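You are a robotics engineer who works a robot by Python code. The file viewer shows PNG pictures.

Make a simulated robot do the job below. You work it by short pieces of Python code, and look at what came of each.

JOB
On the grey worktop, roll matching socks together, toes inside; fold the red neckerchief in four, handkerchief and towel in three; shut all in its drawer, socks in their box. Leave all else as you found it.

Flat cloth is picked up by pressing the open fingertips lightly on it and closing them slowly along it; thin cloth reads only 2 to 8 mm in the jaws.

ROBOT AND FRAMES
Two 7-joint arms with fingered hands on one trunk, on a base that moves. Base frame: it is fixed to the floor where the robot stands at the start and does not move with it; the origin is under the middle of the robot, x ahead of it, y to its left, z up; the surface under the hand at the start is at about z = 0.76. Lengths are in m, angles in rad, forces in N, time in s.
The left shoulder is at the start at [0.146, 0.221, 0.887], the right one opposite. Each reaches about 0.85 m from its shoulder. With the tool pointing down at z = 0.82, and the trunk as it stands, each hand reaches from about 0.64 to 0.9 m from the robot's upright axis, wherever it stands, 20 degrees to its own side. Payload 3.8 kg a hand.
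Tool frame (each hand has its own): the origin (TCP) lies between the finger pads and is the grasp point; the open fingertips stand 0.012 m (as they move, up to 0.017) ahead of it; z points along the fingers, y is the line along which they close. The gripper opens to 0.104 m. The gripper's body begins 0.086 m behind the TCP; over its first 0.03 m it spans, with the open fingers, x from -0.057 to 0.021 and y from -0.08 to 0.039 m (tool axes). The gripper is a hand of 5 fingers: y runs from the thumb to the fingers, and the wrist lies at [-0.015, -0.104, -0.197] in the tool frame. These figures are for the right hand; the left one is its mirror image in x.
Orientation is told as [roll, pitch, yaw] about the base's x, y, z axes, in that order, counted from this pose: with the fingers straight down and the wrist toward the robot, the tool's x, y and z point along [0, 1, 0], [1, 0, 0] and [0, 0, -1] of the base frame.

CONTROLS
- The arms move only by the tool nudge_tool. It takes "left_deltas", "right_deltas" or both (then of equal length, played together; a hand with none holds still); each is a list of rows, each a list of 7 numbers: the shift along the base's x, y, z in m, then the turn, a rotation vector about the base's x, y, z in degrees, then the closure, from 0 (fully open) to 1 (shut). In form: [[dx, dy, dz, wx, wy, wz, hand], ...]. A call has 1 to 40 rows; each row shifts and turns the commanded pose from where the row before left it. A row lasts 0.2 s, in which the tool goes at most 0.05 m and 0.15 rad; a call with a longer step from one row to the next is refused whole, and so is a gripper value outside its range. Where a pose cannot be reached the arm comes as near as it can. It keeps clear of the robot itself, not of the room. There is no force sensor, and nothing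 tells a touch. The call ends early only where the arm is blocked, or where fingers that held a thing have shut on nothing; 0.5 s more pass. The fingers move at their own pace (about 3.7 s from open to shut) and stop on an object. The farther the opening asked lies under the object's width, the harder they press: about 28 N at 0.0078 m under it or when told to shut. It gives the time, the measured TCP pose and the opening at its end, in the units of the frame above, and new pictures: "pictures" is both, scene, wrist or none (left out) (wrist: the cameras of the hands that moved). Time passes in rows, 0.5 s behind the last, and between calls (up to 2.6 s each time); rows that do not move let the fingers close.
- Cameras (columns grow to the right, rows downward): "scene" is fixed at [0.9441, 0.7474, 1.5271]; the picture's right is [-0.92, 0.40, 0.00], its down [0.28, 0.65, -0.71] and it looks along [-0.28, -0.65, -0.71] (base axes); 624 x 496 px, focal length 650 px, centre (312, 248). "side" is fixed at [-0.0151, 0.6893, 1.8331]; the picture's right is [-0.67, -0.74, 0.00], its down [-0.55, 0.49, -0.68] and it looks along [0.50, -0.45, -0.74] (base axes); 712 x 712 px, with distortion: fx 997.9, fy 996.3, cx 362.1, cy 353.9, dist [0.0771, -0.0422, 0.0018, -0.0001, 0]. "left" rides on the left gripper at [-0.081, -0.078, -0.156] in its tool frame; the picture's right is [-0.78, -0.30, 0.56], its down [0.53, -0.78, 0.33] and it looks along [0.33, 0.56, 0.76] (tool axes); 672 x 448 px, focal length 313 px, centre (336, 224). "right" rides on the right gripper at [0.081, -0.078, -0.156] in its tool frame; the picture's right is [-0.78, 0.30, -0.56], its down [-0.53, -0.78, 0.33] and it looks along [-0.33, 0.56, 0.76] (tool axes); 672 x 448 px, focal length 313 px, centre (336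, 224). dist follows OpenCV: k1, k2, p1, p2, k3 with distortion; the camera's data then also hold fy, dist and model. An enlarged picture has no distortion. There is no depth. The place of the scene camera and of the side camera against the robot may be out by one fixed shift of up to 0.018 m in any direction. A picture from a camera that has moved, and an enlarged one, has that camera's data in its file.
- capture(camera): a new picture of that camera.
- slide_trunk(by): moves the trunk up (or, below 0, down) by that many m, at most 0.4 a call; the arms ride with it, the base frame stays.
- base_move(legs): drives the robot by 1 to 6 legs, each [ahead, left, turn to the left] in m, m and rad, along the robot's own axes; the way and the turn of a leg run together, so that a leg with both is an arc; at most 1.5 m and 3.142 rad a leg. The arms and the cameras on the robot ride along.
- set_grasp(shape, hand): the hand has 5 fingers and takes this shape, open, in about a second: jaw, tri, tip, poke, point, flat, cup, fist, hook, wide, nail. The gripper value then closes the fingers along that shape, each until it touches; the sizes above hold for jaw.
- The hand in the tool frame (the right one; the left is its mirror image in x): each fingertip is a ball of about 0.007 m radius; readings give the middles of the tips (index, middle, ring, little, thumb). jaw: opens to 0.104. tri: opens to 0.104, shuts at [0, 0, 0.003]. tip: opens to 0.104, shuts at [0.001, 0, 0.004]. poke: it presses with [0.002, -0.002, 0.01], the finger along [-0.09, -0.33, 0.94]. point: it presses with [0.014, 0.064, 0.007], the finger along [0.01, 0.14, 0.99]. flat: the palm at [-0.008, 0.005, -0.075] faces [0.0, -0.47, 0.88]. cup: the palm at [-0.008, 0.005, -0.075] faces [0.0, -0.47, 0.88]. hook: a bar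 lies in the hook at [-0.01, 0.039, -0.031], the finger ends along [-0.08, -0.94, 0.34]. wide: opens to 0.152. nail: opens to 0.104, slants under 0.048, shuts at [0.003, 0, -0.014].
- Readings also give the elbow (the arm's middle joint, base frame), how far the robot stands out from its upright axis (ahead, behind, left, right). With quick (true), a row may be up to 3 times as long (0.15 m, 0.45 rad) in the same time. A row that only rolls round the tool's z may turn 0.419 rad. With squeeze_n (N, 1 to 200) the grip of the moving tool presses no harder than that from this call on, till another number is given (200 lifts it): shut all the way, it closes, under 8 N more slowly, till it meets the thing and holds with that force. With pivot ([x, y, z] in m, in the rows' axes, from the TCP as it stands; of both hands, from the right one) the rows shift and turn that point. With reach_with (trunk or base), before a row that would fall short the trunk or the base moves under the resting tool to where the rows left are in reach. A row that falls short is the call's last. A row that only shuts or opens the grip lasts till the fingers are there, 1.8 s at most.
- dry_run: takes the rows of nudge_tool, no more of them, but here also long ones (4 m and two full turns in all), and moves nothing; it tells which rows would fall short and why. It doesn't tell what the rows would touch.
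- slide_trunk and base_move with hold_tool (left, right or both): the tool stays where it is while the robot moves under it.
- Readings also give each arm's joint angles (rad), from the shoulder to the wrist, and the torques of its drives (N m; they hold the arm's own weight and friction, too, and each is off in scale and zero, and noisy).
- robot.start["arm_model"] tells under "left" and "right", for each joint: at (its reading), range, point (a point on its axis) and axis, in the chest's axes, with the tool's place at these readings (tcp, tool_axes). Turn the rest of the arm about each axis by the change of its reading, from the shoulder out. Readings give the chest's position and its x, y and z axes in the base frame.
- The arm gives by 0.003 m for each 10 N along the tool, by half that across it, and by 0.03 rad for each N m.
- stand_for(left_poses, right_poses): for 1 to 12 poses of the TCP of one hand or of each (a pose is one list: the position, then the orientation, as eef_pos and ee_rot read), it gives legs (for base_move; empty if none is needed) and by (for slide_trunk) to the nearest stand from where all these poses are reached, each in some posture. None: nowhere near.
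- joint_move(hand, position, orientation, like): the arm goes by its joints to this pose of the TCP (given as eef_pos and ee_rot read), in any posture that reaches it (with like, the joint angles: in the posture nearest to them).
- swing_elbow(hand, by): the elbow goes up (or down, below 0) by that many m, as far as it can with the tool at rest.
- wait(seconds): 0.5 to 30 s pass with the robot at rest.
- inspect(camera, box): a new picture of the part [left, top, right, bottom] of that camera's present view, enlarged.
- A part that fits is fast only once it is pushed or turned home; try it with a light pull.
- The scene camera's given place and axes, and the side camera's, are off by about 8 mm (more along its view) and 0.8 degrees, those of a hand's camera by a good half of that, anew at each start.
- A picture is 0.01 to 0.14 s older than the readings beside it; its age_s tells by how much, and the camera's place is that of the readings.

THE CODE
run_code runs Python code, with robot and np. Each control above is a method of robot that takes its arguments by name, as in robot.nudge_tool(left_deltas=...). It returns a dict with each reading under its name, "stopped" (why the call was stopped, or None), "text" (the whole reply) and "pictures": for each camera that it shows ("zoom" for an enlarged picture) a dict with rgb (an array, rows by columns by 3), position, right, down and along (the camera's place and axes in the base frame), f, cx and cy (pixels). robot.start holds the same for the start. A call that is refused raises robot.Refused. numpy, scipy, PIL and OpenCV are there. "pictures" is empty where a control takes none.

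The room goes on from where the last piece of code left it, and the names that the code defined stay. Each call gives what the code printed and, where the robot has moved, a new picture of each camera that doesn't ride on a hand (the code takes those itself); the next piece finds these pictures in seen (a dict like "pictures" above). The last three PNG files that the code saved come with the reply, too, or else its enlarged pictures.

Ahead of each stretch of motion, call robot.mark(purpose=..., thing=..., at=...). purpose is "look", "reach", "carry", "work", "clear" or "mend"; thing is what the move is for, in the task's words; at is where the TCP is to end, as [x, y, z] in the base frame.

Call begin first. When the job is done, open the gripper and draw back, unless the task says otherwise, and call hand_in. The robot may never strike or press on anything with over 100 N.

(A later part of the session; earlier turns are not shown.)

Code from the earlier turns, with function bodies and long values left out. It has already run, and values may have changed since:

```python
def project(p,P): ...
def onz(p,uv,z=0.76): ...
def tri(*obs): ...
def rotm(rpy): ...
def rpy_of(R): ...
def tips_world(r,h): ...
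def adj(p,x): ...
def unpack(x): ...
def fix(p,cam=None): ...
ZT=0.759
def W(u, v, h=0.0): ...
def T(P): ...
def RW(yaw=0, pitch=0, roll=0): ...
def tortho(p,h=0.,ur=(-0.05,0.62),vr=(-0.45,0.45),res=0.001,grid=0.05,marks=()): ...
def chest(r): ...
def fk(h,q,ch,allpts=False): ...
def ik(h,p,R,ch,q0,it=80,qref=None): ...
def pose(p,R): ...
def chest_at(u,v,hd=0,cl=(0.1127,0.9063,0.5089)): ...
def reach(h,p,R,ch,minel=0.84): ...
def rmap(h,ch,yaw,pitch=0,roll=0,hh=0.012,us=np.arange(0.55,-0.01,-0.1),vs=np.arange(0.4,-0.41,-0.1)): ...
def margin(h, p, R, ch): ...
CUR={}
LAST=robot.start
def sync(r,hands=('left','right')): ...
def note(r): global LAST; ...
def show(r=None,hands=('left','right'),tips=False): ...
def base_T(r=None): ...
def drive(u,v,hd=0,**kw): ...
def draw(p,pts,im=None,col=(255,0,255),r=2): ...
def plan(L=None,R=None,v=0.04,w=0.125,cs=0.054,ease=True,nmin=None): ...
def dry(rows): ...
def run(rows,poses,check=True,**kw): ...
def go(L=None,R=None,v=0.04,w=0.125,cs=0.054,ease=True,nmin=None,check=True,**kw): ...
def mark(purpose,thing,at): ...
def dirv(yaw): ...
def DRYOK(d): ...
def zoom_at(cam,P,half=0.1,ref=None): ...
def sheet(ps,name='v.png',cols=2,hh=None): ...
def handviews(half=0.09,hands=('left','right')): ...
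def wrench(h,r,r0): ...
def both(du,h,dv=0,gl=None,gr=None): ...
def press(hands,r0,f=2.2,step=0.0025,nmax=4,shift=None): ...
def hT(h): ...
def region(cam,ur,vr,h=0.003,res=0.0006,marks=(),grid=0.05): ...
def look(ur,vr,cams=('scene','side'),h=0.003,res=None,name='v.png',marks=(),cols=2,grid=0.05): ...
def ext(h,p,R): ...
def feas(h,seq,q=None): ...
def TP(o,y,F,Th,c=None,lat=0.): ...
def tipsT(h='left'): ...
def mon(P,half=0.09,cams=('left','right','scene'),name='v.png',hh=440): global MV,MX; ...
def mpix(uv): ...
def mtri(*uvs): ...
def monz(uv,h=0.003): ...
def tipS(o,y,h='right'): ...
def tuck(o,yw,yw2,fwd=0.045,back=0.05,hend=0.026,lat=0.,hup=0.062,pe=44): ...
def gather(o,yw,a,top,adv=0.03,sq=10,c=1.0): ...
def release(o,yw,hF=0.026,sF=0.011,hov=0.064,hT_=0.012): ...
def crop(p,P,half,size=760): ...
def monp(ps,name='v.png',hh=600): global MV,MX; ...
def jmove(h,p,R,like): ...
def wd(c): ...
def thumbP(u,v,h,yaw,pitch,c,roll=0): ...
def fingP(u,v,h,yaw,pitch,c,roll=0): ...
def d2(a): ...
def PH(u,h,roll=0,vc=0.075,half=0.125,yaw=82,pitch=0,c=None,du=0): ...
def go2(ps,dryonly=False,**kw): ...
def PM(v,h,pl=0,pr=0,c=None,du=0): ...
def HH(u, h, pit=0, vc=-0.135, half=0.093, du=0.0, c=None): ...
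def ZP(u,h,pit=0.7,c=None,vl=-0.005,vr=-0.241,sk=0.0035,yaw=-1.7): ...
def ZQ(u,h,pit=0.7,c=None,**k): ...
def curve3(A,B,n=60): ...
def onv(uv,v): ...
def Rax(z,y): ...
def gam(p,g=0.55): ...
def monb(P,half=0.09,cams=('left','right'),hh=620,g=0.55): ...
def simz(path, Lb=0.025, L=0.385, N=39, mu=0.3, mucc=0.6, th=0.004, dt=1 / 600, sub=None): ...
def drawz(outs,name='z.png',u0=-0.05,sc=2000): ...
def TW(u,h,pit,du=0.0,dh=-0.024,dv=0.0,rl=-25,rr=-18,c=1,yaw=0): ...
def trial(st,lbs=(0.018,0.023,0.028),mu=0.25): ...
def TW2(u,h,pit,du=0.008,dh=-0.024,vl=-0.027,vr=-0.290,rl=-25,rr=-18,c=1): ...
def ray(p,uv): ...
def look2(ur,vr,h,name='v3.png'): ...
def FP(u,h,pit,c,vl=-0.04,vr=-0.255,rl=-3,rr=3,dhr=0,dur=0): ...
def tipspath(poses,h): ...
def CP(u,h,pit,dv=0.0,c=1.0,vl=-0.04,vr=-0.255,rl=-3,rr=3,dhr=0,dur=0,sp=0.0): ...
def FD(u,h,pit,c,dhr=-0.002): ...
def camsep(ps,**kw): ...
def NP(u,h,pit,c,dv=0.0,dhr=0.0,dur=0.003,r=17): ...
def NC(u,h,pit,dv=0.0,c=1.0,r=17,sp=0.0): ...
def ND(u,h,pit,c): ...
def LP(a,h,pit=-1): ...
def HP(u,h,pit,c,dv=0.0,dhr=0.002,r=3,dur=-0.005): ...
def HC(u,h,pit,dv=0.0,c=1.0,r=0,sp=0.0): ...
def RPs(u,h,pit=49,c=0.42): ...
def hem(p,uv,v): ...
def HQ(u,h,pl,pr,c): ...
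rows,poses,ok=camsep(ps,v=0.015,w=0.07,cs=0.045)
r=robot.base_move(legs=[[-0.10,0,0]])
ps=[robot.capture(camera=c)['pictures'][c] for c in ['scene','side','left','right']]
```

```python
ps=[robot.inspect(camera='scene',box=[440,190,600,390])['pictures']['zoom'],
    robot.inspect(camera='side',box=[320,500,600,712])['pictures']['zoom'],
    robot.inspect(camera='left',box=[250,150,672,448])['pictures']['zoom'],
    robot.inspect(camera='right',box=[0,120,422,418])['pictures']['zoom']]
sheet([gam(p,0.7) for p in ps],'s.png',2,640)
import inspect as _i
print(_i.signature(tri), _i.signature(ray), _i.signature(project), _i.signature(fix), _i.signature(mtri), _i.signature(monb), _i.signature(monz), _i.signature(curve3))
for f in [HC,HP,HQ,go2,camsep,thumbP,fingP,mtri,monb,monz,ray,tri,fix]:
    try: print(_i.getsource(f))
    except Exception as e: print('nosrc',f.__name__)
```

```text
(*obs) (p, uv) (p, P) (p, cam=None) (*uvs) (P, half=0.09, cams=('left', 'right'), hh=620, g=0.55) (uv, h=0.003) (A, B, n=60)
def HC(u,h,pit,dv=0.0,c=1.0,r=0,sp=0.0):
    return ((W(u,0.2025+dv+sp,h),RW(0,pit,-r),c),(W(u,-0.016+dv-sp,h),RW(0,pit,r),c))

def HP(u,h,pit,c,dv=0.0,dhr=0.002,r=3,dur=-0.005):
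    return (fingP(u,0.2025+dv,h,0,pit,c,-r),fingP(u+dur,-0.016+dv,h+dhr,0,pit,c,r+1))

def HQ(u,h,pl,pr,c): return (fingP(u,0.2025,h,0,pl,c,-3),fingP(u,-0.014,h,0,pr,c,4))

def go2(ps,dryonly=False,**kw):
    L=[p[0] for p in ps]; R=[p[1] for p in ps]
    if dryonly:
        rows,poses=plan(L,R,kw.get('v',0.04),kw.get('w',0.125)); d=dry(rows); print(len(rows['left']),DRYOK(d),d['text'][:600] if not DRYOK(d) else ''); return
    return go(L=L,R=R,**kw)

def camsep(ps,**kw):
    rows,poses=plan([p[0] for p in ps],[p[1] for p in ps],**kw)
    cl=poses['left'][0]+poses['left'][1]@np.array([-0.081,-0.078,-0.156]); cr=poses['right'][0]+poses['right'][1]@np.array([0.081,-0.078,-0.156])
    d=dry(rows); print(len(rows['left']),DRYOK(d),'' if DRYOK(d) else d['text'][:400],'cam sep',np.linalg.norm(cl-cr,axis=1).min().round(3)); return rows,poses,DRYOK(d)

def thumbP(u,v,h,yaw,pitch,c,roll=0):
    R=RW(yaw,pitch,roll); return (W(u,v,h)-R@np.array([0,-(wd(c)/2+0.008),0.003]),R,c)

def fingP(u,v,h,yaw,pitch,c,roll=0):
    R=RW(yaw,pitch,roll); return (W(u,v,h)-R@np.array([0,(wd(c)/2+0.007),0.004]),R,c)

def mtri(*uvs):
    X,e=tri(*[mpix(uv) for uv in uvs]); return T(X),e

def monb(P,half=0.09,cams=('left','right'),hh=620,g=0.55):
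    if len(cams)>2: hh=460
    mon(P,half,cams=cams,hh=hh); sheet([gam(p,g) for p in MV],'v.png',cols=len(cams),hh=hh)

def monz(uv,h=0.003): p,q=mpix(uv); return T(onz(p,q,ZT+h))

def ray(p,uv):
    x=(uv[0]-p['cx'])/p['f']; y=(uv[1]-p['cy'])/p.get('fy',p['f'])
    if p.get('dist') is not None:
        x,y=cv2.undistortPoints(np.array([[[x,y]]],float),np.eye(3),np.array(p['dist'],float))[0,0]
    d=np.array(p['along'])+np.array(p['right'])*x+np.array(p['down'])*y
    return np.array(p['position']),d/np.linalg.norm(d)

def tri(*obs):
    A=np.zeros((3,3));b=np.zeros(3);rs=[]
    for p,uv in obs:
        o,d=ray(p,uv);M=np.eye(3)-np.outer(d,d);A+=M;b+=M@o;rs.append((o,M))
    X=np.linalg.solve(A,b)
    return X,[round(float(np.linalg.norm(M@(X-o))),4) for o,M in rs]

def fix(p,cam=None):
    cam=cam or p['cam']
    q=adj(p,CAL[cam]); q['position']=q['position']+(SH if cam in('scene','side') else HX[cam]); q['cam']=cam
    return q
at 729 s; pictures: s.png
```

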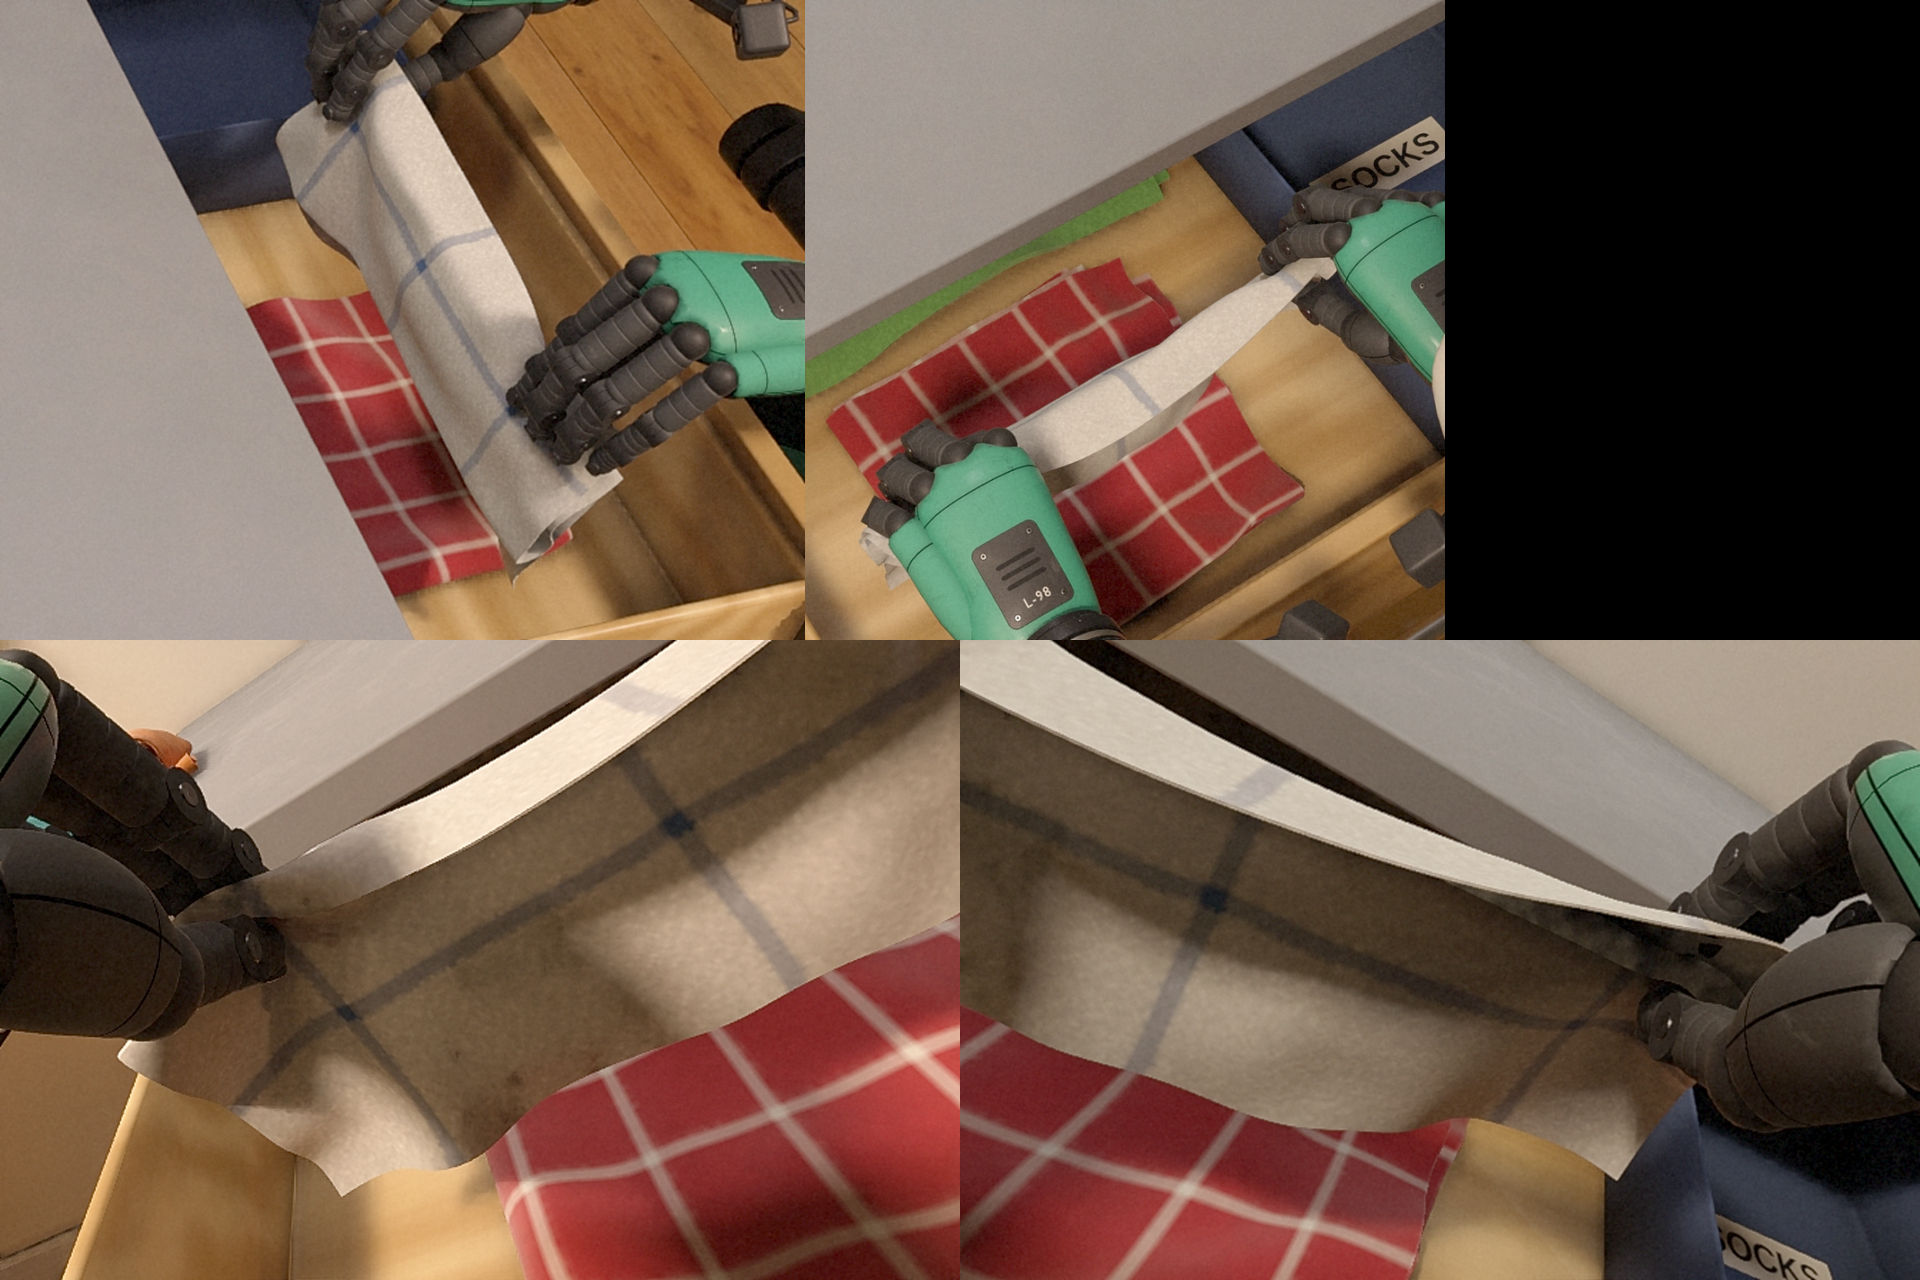

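```python
pl=fix(ps[2],'left'); pr=fix(ps[3],'right'); psn=fix(ps[0],'scene'); psd=fix(ps[1],'side')
def sc(p,uv,ox,oy,hh=640): 
    k=p['rgb'].shape[0]/hh; return ((uv[0]-ox)*k,(uv[1]-oy)*k)
print([p['rgb'].shape for p in ps])
print('sheet scale maybe', )
from PIL import Image
im=Image.open('s.png'); print(im.size)
```

```text
[(496, 624, 3), (712, 712, 3), (448, 672, 3), (448, 672, 3)]
sheet scale maybe
(1920, 1280)
at 729 s; pictures: none, as the robot has not moved
```

```python
L_=lambda x,y:(pl,sc(pl,(x,y),0,640)); R_=lambda x,y:(pr,sc(pr,(x,y),960,640)); S_=lambda x,y:(psn,sc(psn,(x,y),0,0)); D_=lambda x,y:(psd,sc(psd,(x,y),805,0))
def tt(*o):
    X,e=tri(*o); print(T(X).round(3),e)
print('hem mid'); tt(L_(800,984),R_(1137,1072))
print('cross'); tt(L_(679,826),R_(1214,899))
print('near hem mid'); tt(L_(628,756),R_(1247,815))
print('near hem mid (scene/side)'); tt(S_(495,233),D_(1158,415),L_(628,756))
print('low left corner'); tt(L_(342,1195),S_(513,585))
print('low right corner'); tt(R_(1618,1178),S_(300,200))
# neckerchief corners
for x,y in [(828,418),(1120,258),(1304,490)]:
    p,q=D_(x,y); print('nk',T(onz(p,q,ZT-0.138)).round(3))
for x,y in [(1168,178),(805,392)]:
    p,q=D_(x,y); print('towel',T(onz(p,q,ZT-0.135)).round(3))
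```

```text
hem mid
[-0.116  0.094 -0.082] [0.0006, 0.0006]
cross
[-0.111  0.099 -0.031] [0.0015, 0.0015]
near hem mid
[-0.112  0.101 -0.008] [0.0025, 0.0025]
near hem mid (scene/side)
[-0.14   0.099  0.008] [0.0042, 0.004, 0.0081]
low left corner
[-0.108  0.235 -0.096] [0.0004, 0.0004]
low right corner
[-0.1   -0.034 -0.07 ] [0.01, 0.01]
nk [ 0.016  0.203 -0.138]
nk [ 0.016 -0.004 -0.138]
nk [-0.164 -0.005 -0.138]
towel [ 0.046 -0.062 -0.135]
towel [ 0.036  0.207 -0.135]
at 729 s; pictures: none, as the robot has not moved
```

```python
def HR(u,h,pit,c=1.0,r=3): return ((W(u,0.2025,h),RW(0,pit,-r),c),(W(u,-0.015,h),RW(0,pit,r+1),c))
land=[HR(-0.065,-0.008,32),HR(-0.042,-0.036,26),HR(-0.06,-0.058,21),HR(-0.084,-0.079,15),HR(-0.104,-0.1,9)]
rest=[HR(-0.118,-0.118,4)]
rows,poses,ok=camsep(land+rest+[HP(-0.111,-0.126,2,1.0,dhr=0,dur=0),HP(-0.111,-0.126,-6,0.58,dhr=0,dur=0)])
```

```text
15 True  cam sep 0.074
at 729 s; pictures: scene, side
```

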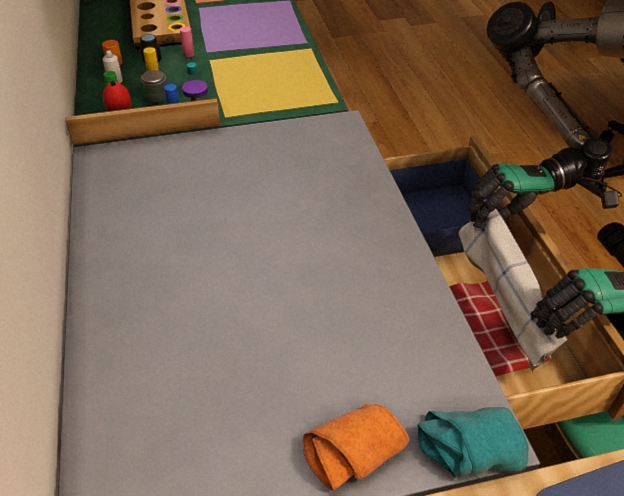

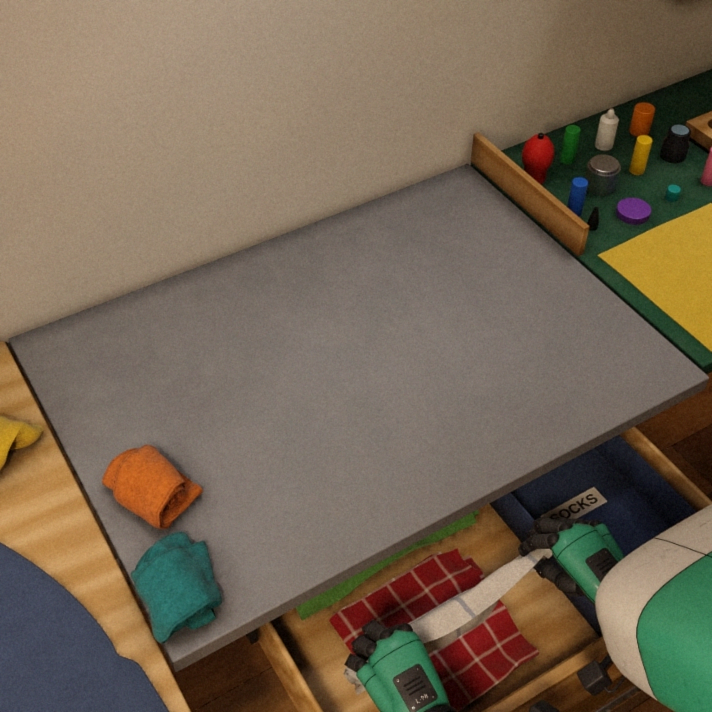

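```python
mark('carry','handkerchief',W(-0.104,0.2025,-0.1))
r=go2(land,v=0.02,w=0.07)
show(r)
ps=[robot.inspect(camera='scene',box=[420,220,600,420])['pictures']['zoom'],
    robot.inspect(camera='side',box=[290,480,600,712])['pictures']['zoom'],
    robot.capture(camera='left')['pictures']['left'],robot.capture(camera='right')['pictures']['right']]
sheet([gam(p,0.7) for p in ps],'s.png',2,640)
```

```text
t 731.9 stopped None
l T [-0.1046  0.2028 -0.1001] err [-0.6  0.4 -0.1] rot 0.3 w 0.0 c 1.00 q [ 1.3   1.02 -1.64  2.29  0.13 -1.22  1.61] tq [11.25, 3.06, 6.45, 1.33, -0.66, -0.16, 0.05] elbow [-0.33  0.53  0.16]
r T [-0.1047 -0.0145 -0.0995] err [-0.6  0.6  0.5] rot 0.1 w 0.0008 c 1.00 q [ 1.49  0.88 -1.83  2.25  0.17 -1.27  1.74] tq [11.12, 2.27, 6.17, 3.06, -0.99, -0.12, -0.08] elbow [-0.29 -0.35  0.18]
at 732 s; pictures: scene, side, s.png
```

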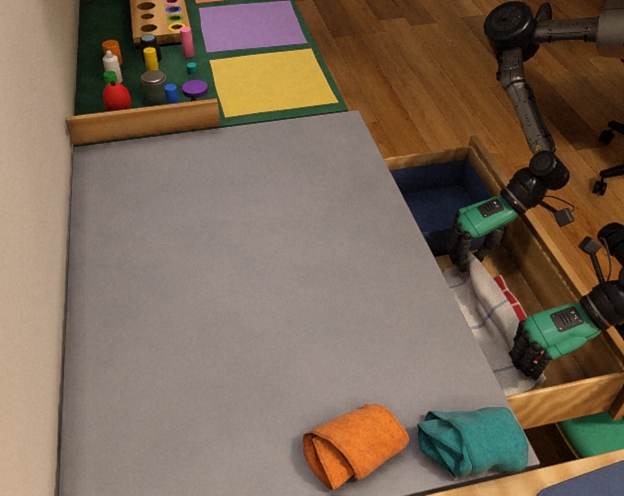

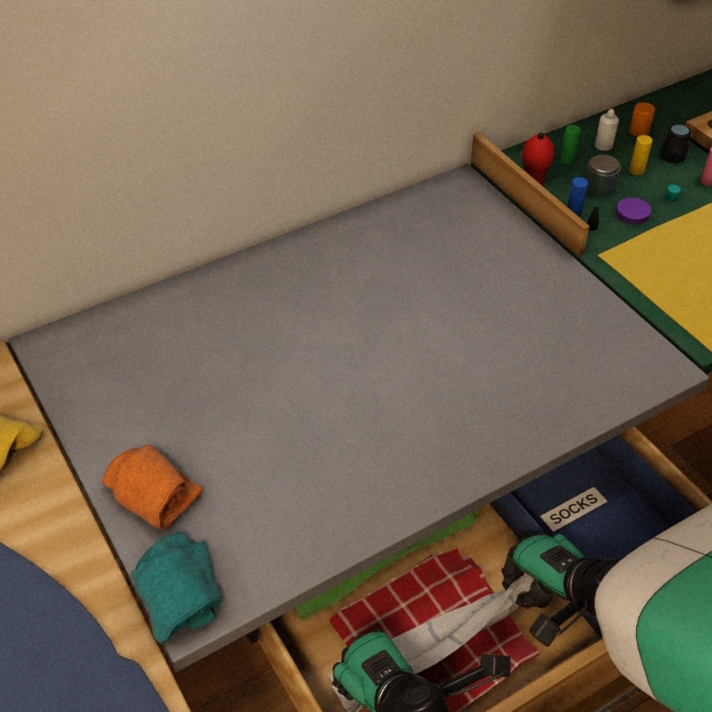

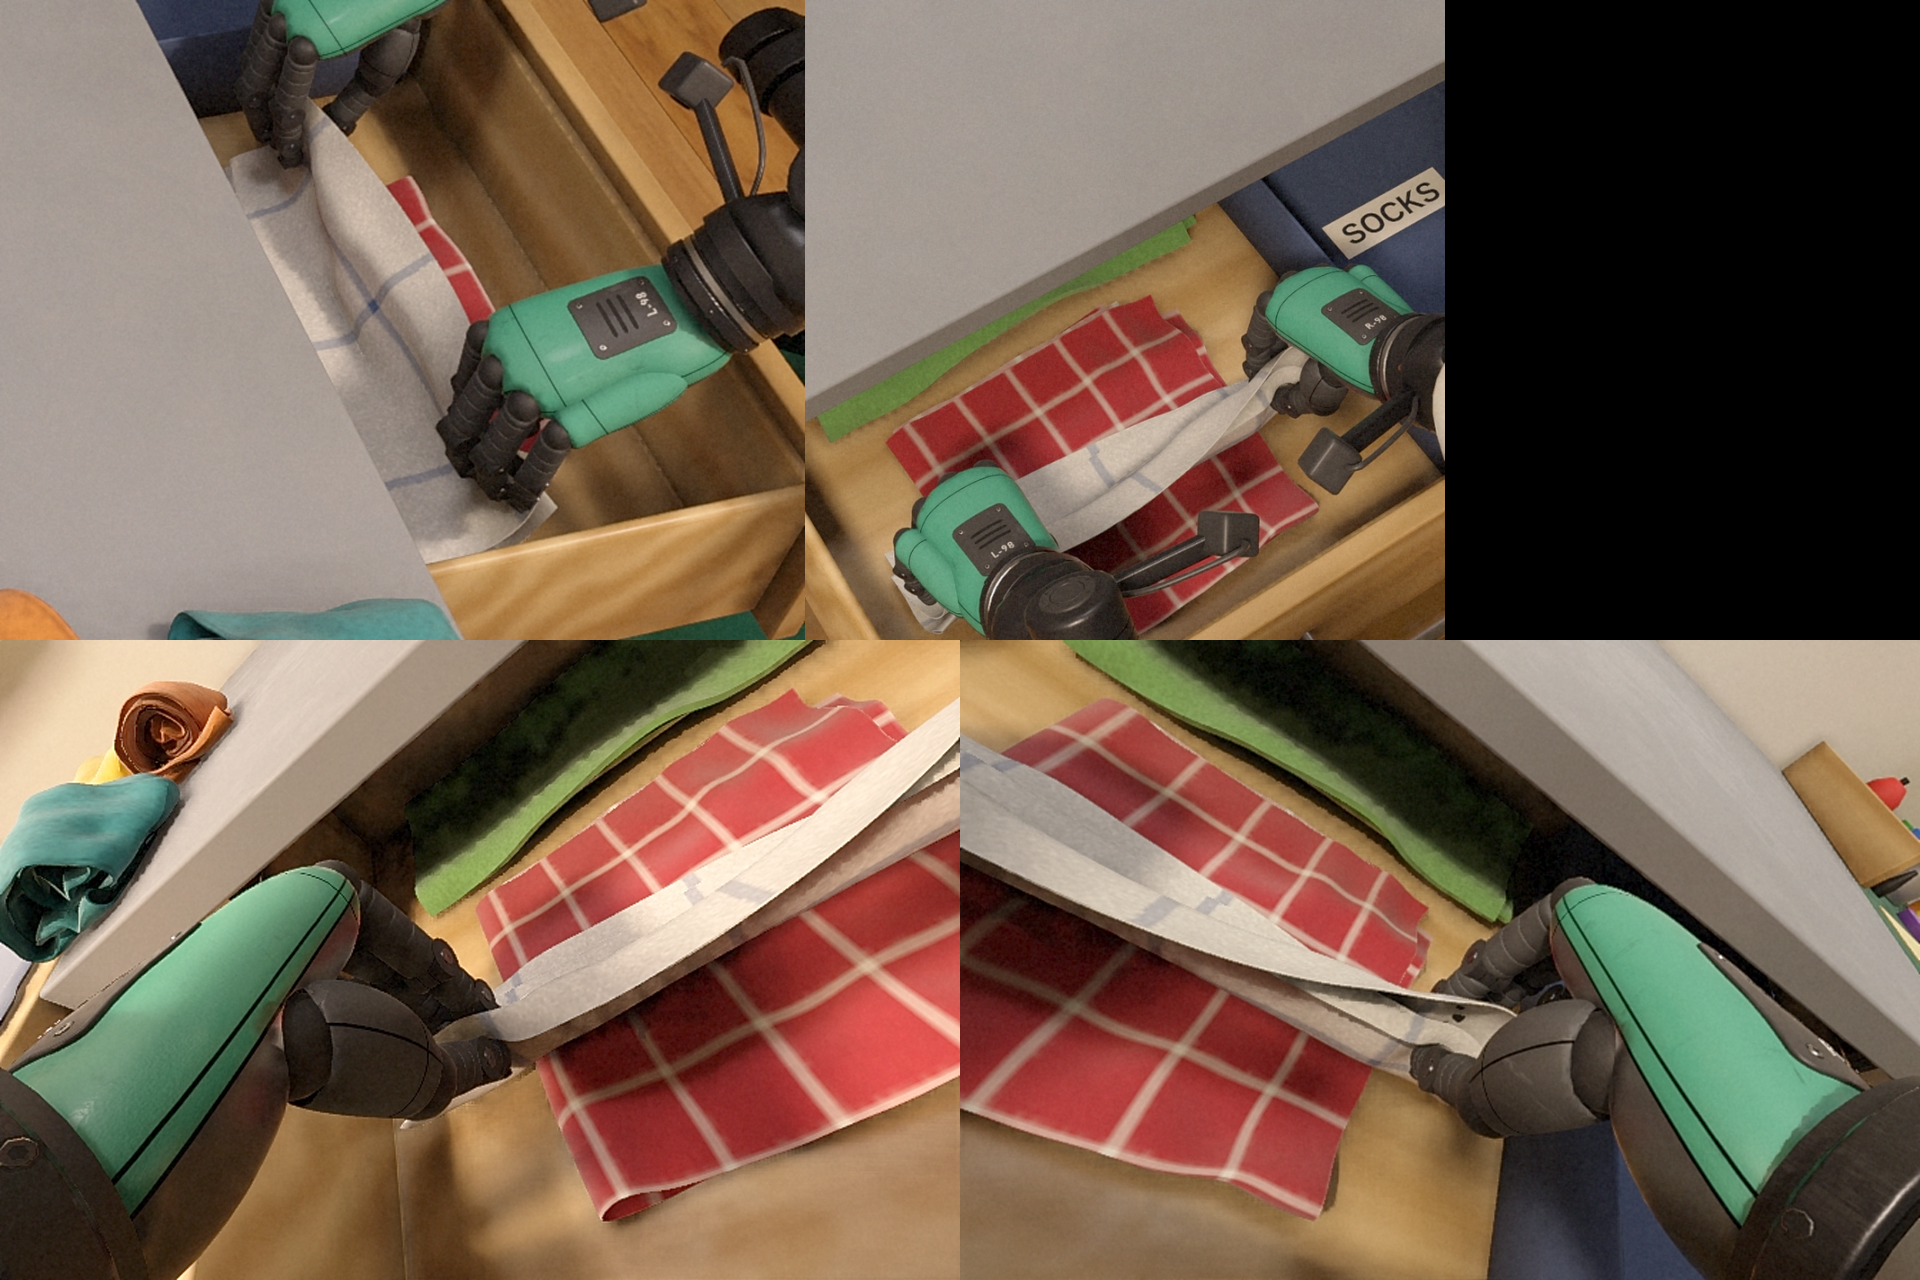

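```python
pl=fix(ps[2],'left'); pr=fix(ps[3],'right'); psn=fix(ps[0],'scene'); psd=fix(ps[1],'side')
print('far edge mid'); tt(L_(688,877),R_(1222,897),D_(1092,447))
print('cross'); tt(S_(373,305),D_(1108,478))
print('near hem'); tt(L_(757,903),R_(1137,922))
for x,y in [(1020,482),(1092,447),(1180,405),(1245,378)]:
    p,q=D_(x,y); print('far',T(onz(p,q,ZT-0.133)).round(3))
p,q=S_(231,158); print('far right corner',T(onz(p,q,ZT-0.138)).round(3))
r0=LAST
```

```text
far edge mid
[-0.058  0.096 -0.14 ] [0.0009, 0.0017, 0.0025]
cross
[-0.093  0.107 -0.102] [0.0027, 0.0027]
near hem
[-0.124  0.098 -0.088] [0.0007, 0.0007]
far [-0.055  0.148 -0.133]
far [-0.059  0.096 -0.133]
far [-0.064  0.03  -0.133]
far [-0.07  -0.018 -0.133]
far right corner [-0.076 -0.048 -0.138]
at 732 s; pictures: none, as the robot has not moved
```

```python
def HF2(u,h,pit,c): return (fingP(u,0.2025,h,0,pit,c,-3),fingP(u,-0.015,h,0,pit,c,4))
a=[HR(-0.122,-0.113,3),HF2(-0.122,-0.126,-2,1.0)]
b=[HF2(-0.122,-0.126,-10,0.6)]
rows,poses,ok=camsep(a+b)
if ok:
    mark('carry','handkerchief',W(-0.129,0.2025,-0.123))
    r=go2(a,v=0.015,w=0.07)
    show(r)
    for h in ('left','right'): print(h,wrench(h,LAST,r0))
    ps=[robot.inspect(camera='scene',box=[420,220,600,420])['pictures']['zoom'],
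        robot.inspect(camera='side',box=[290,480,600,712])['pictures']['zoom'],
        robot.capture(camera='left')['pictures']['left'],robot.capture(camera='right')['pictures']['right']]
    sheet([gam(p,0.7) for p in ps],'s.png',2,640)
```

```text
10 True  cam sep 0.075
t 733.3 stopped None
l T [-0.1296  0.2031 -0.1217] err [-0.6  0.5  0.1] rot 0.2 w 0.0 c 1.00 q [ 1.34  1.01 -1.66  2.26  0.37 -1.2   1.53] tq [11.77, 2.06, 6.65, 1.39, -0.51, -0.18, 0.02] elbow [-0.33  0.53  0.17]
r T [-0.1291 -0.0147 -0.1213] err [-0.1  0.6  0.5] rot 0.2 w 0.0008 c 1.00 q [ 1.49  0.88 -1.81  2.22  0.39 -1.23  1.66] tq [11.81, 2.46, 5.81, 3.01, -0.88, -0.11, -0.12] elbow [-0.29 -0.35  0.18]
left [ 0.1212  0.3842 -0.3791]
right [0.2388 0.2847 0.0609]
at 733 s; pictures: scene, side, s.png
```

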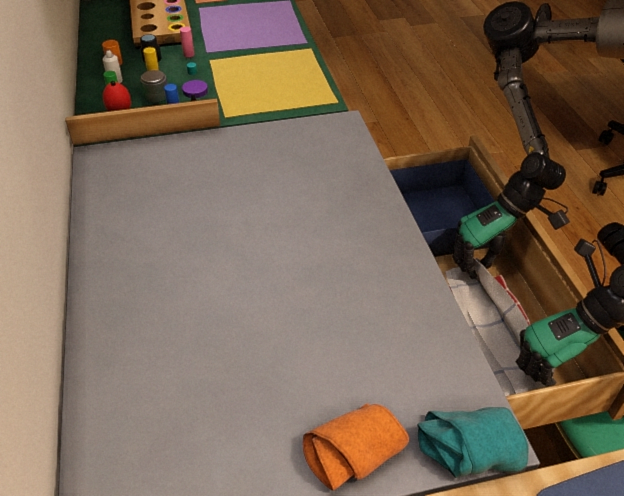

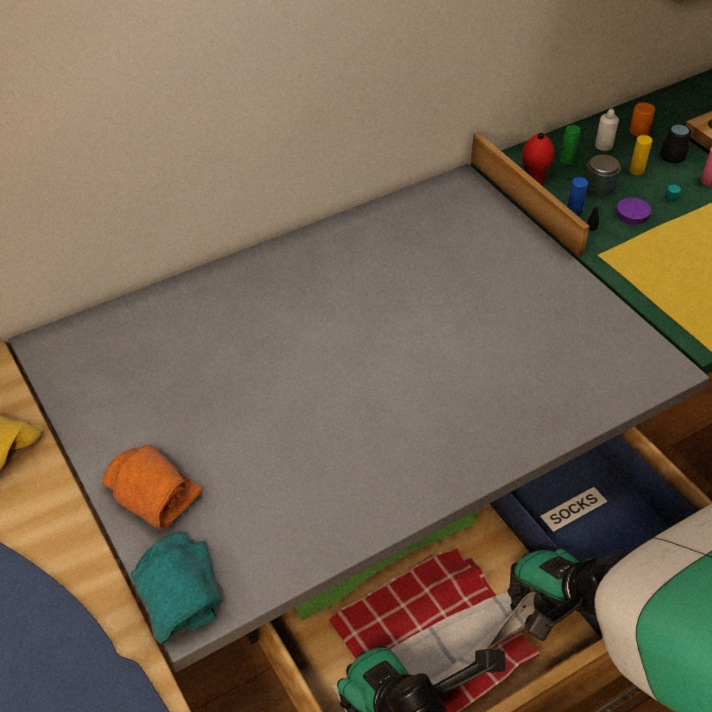

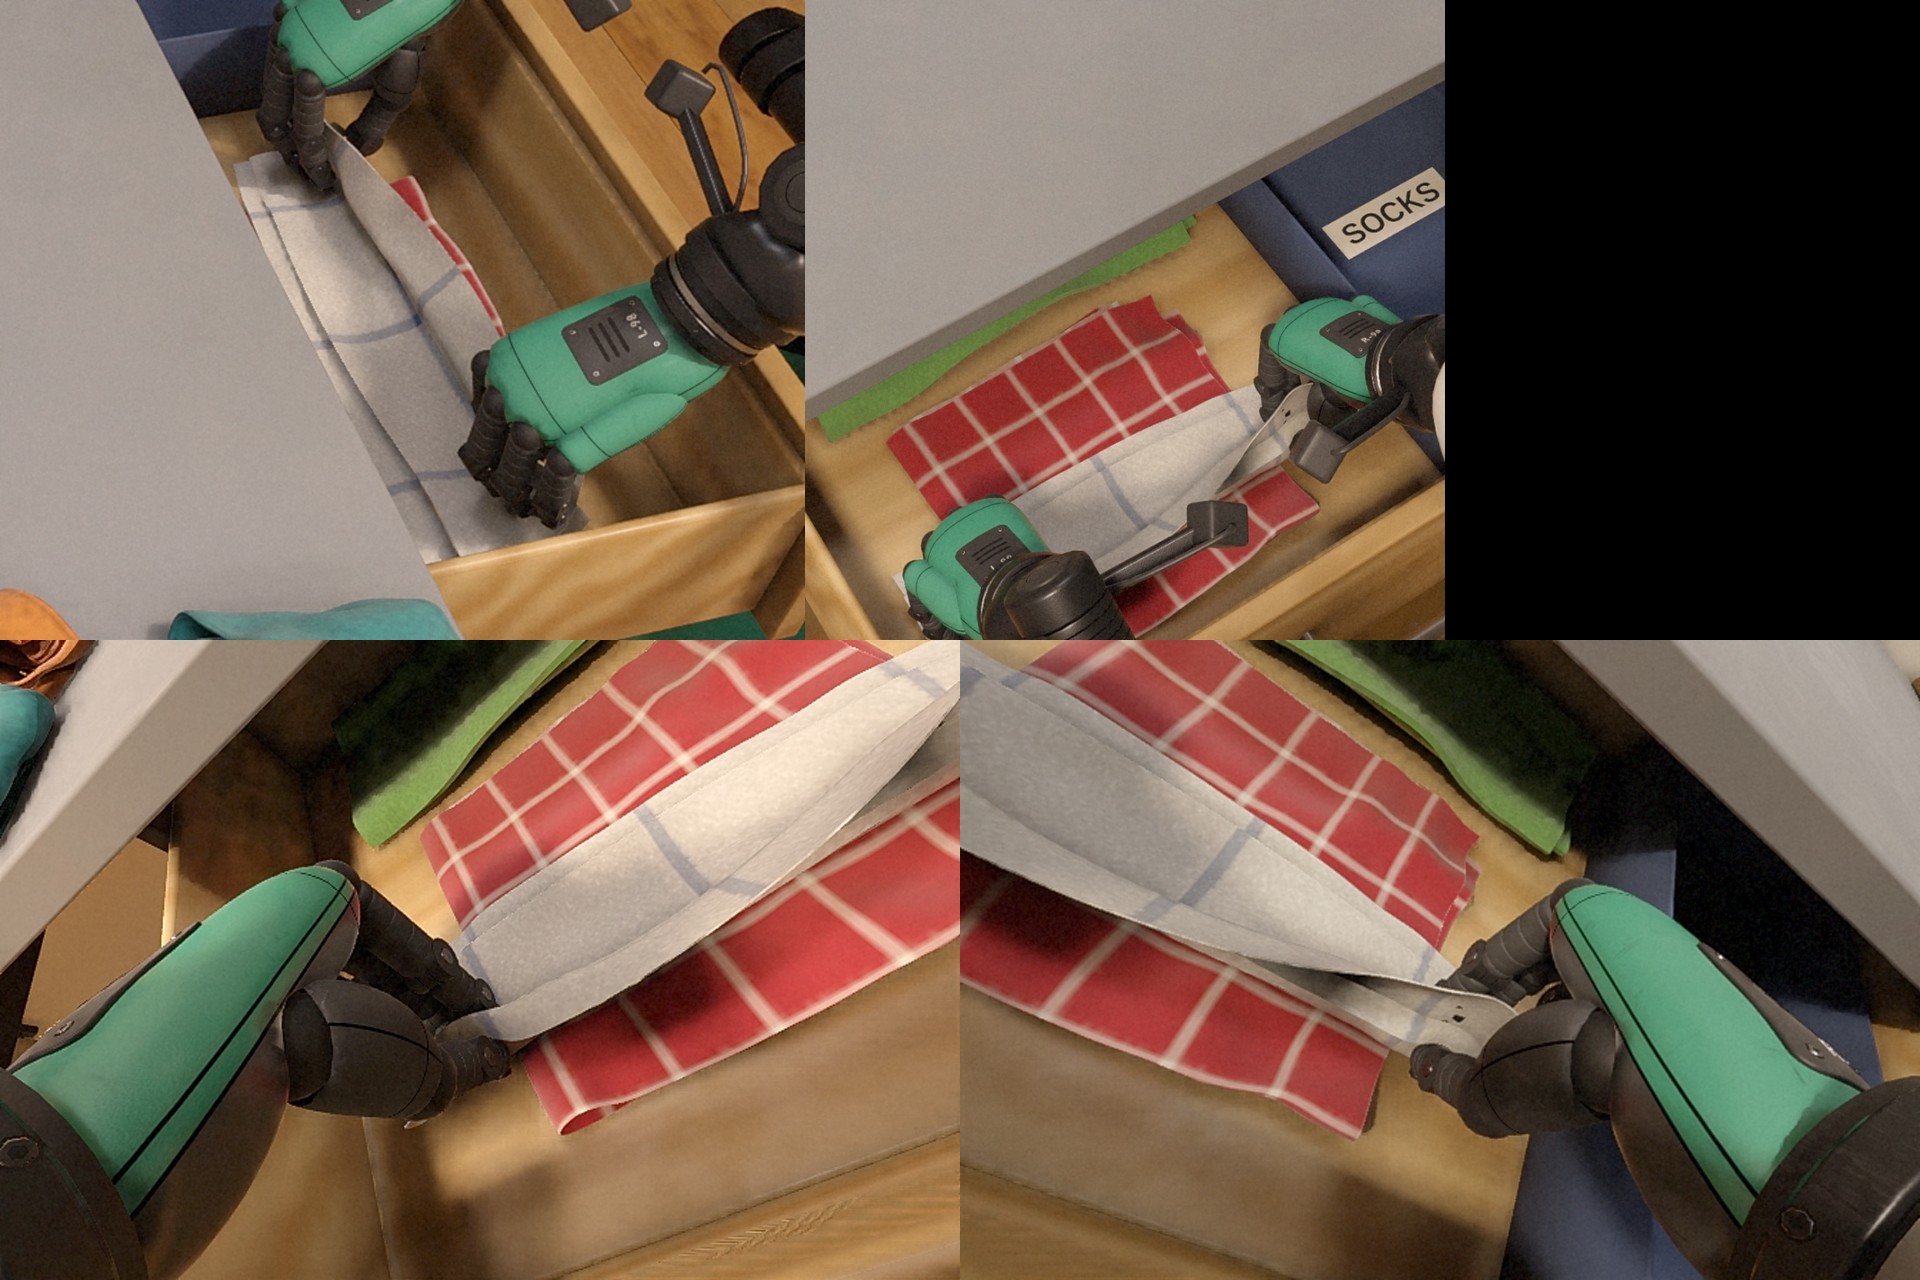

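```python
mark('clear','handkerchief',W(-0.15,0.2025,-0.127))
r=go2([HF2(-0.123,-0.126,-9,0.6)],v=0.015,w=0.07)
show(r)
for h in ('left','right'): print(h,wrench(h,LAST,r0))
def four():
    global ps,pl,pr,psn,psd
    ps=[robot.inspect(camera='scene',box=[420,220,600,420])['pictures']['zoom'],
        robot.inspect(camera='side',box=[290,480,600,712])['pictures']['zoom'],
        robot.capture(camera='left')['pictures']['left'],robot.capture(camera='right')['pictures']['right']]
    sheet([gam(p,0.7) for p in ps],'s.png',2,640)
    pl=fix(ps[2],'left'); pr=fix(ps[3],'right'); psn=fix(ps[0],'scene'); psd=fix(ps[1],'side')
four()
```

```text
t 735.5 stopped None
l T [-0.1503  0.2034 -0.1175] err [-0.3  0.8  0.2] rot 0.2 w 0.041 c 0.60 q [ 1.36  1.02 -1.64  2.27  0.54 -1.24  1.48] tq [11.66, 2.23, 6.47, 1.3, -0.43, 0.12, 0.06] elbow [-0.33  0.53  0.17]
r T [-0.1505 -0.015  -0.1177] err [-0.6  0.4  0. ] rot 0.4 w 0.0407 c 0.60 q [ 1.5   0.88 -1.78  2.24  0.56 -1.26  1.61] tq [11.84, 0.84, 5.95, 2.59, -0.63, 0.08, -0.12] elbow [-0.29 -0.35  0.18]
left [-0.3159  1.3821  0.8085]
right [-0.4929 -1.3827  1.7946]
at 736 s; pictures: scene, side, s.png
```

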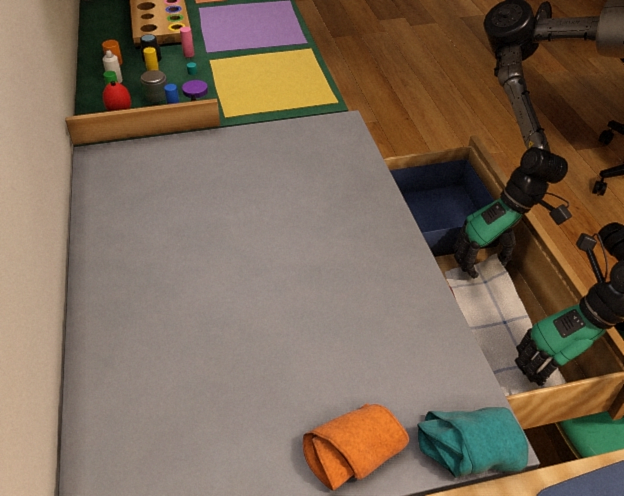

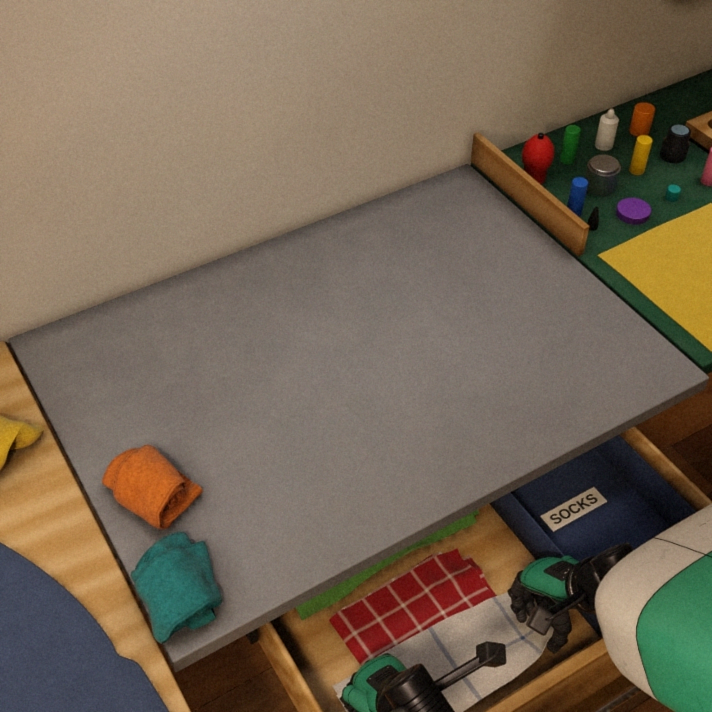

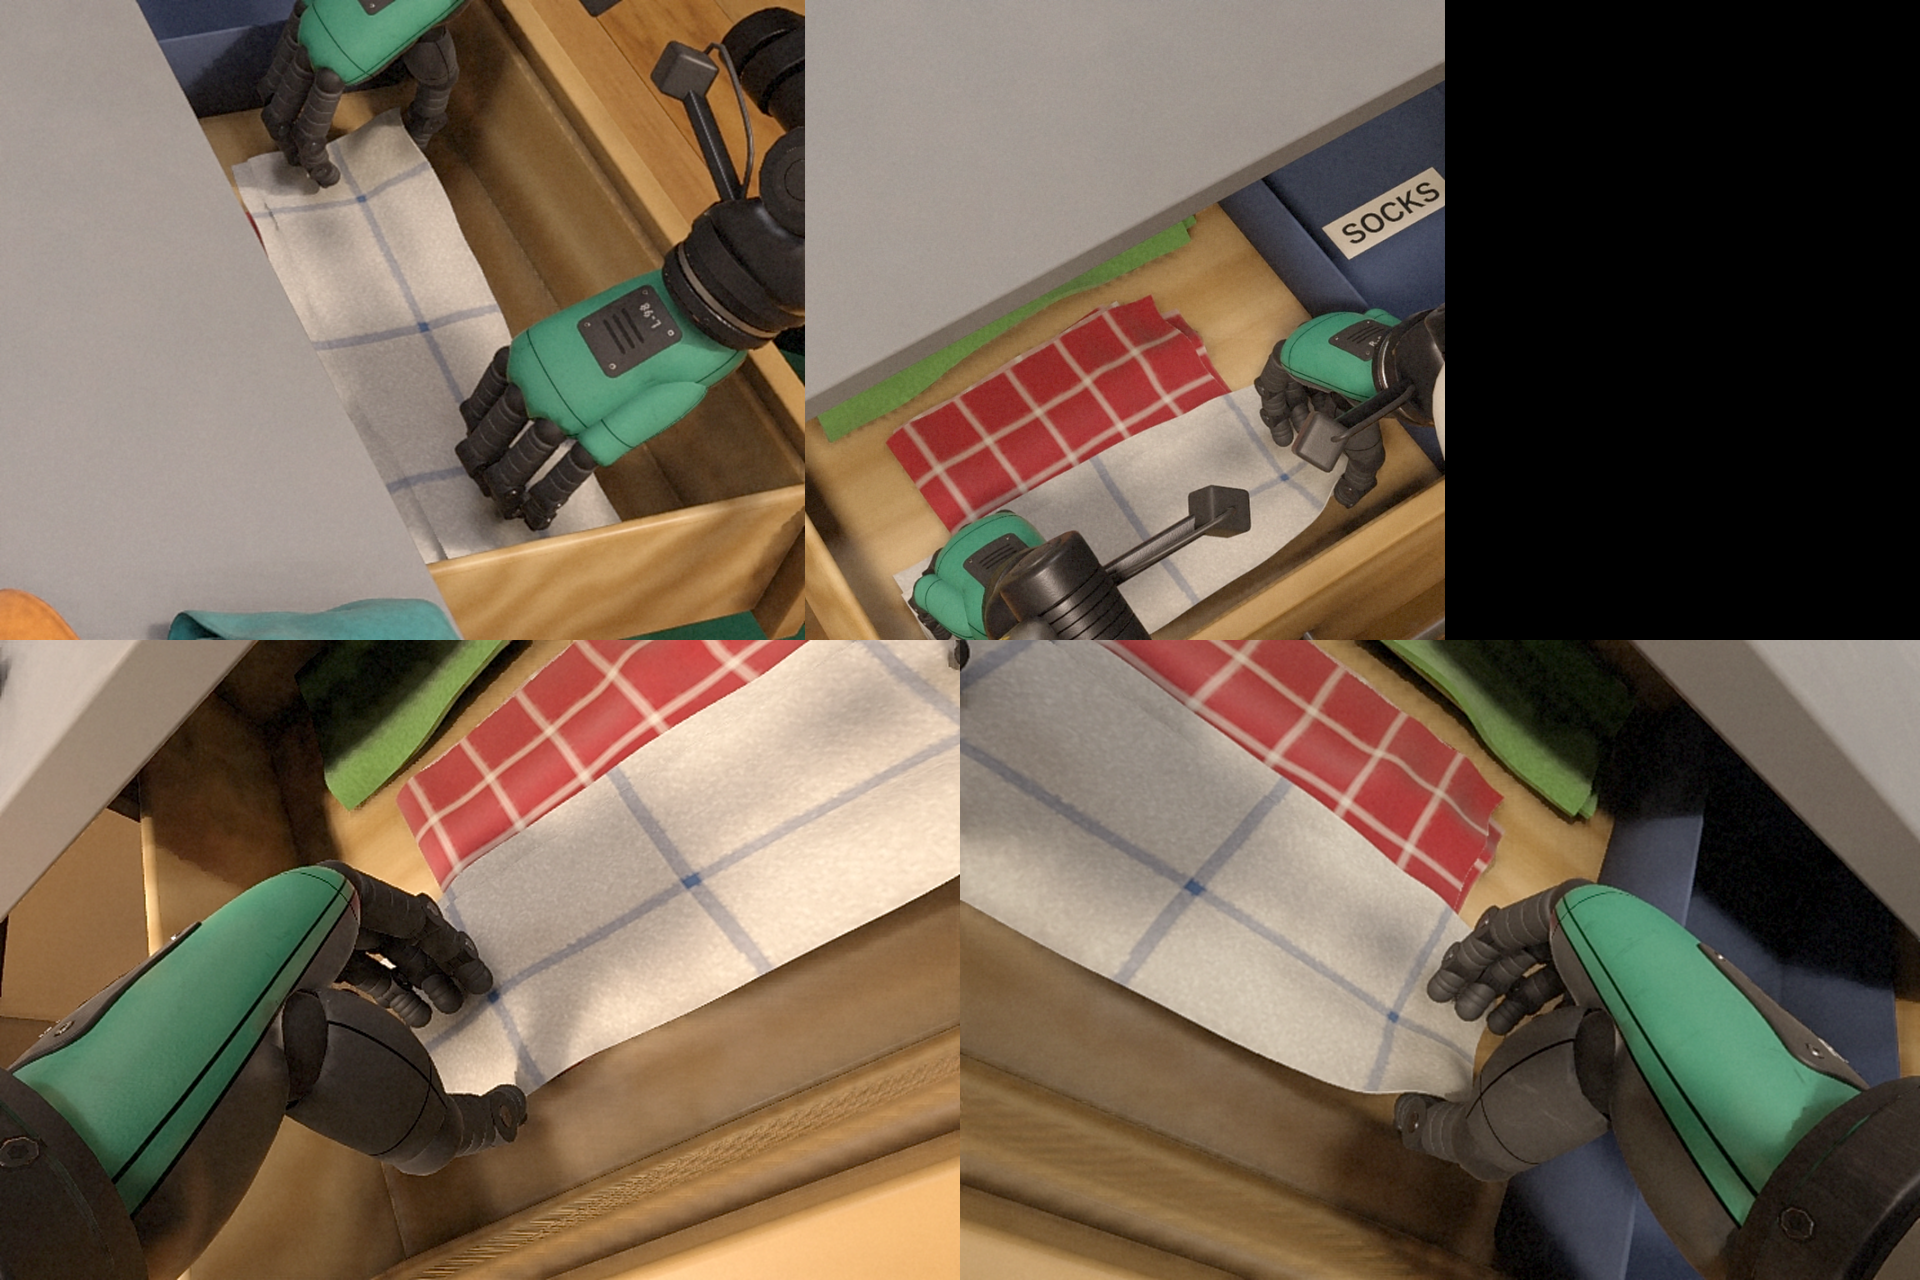

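```python
a=[HR(-0.151,-0.113,-11,0.45),HR(-0.148,-0.07,-9,0.4),HR(-0.14,-0.02,-4,0.35)]
rows,poses,ok=camsep(a)
if ok:
    mark('clear','handkerchief',W(-0.14,0.2025,-0.02))
    r=go2(a,v=0.025,w=0.07)
    show(r); four()
```

```text
7 True  cam sep 0.075
t 737.6 stopped None
l T [-0.1411  0.2026 -0.0196] err [-1.   0.3  0.4] rot 0.1 w 0.0657 c 0.35 q [ 1.49  1.09 -1.49  2.44  0.7  -1.38  1.44] tq [11.56, 0.89, 6.41, 0.52, -0.55, 0.09, 0.11] elbow [-0.33  0.54  0.2 ]
r T [-0.141  -0.0154 -0.0197] err [-1.  -0.3  0.3] rot 0.2 w 0.065 c 0.35 q [ 1.66  0.95 -1.66  2.4   0.72 -1.38  1.57] tq [11.44, 1.02, 6.2, 1.23, -0.74, 0.17, -0.13] elbow [-0.3  -0.37  0.22]
at 738 s; pictures: scene, side, s.png
```

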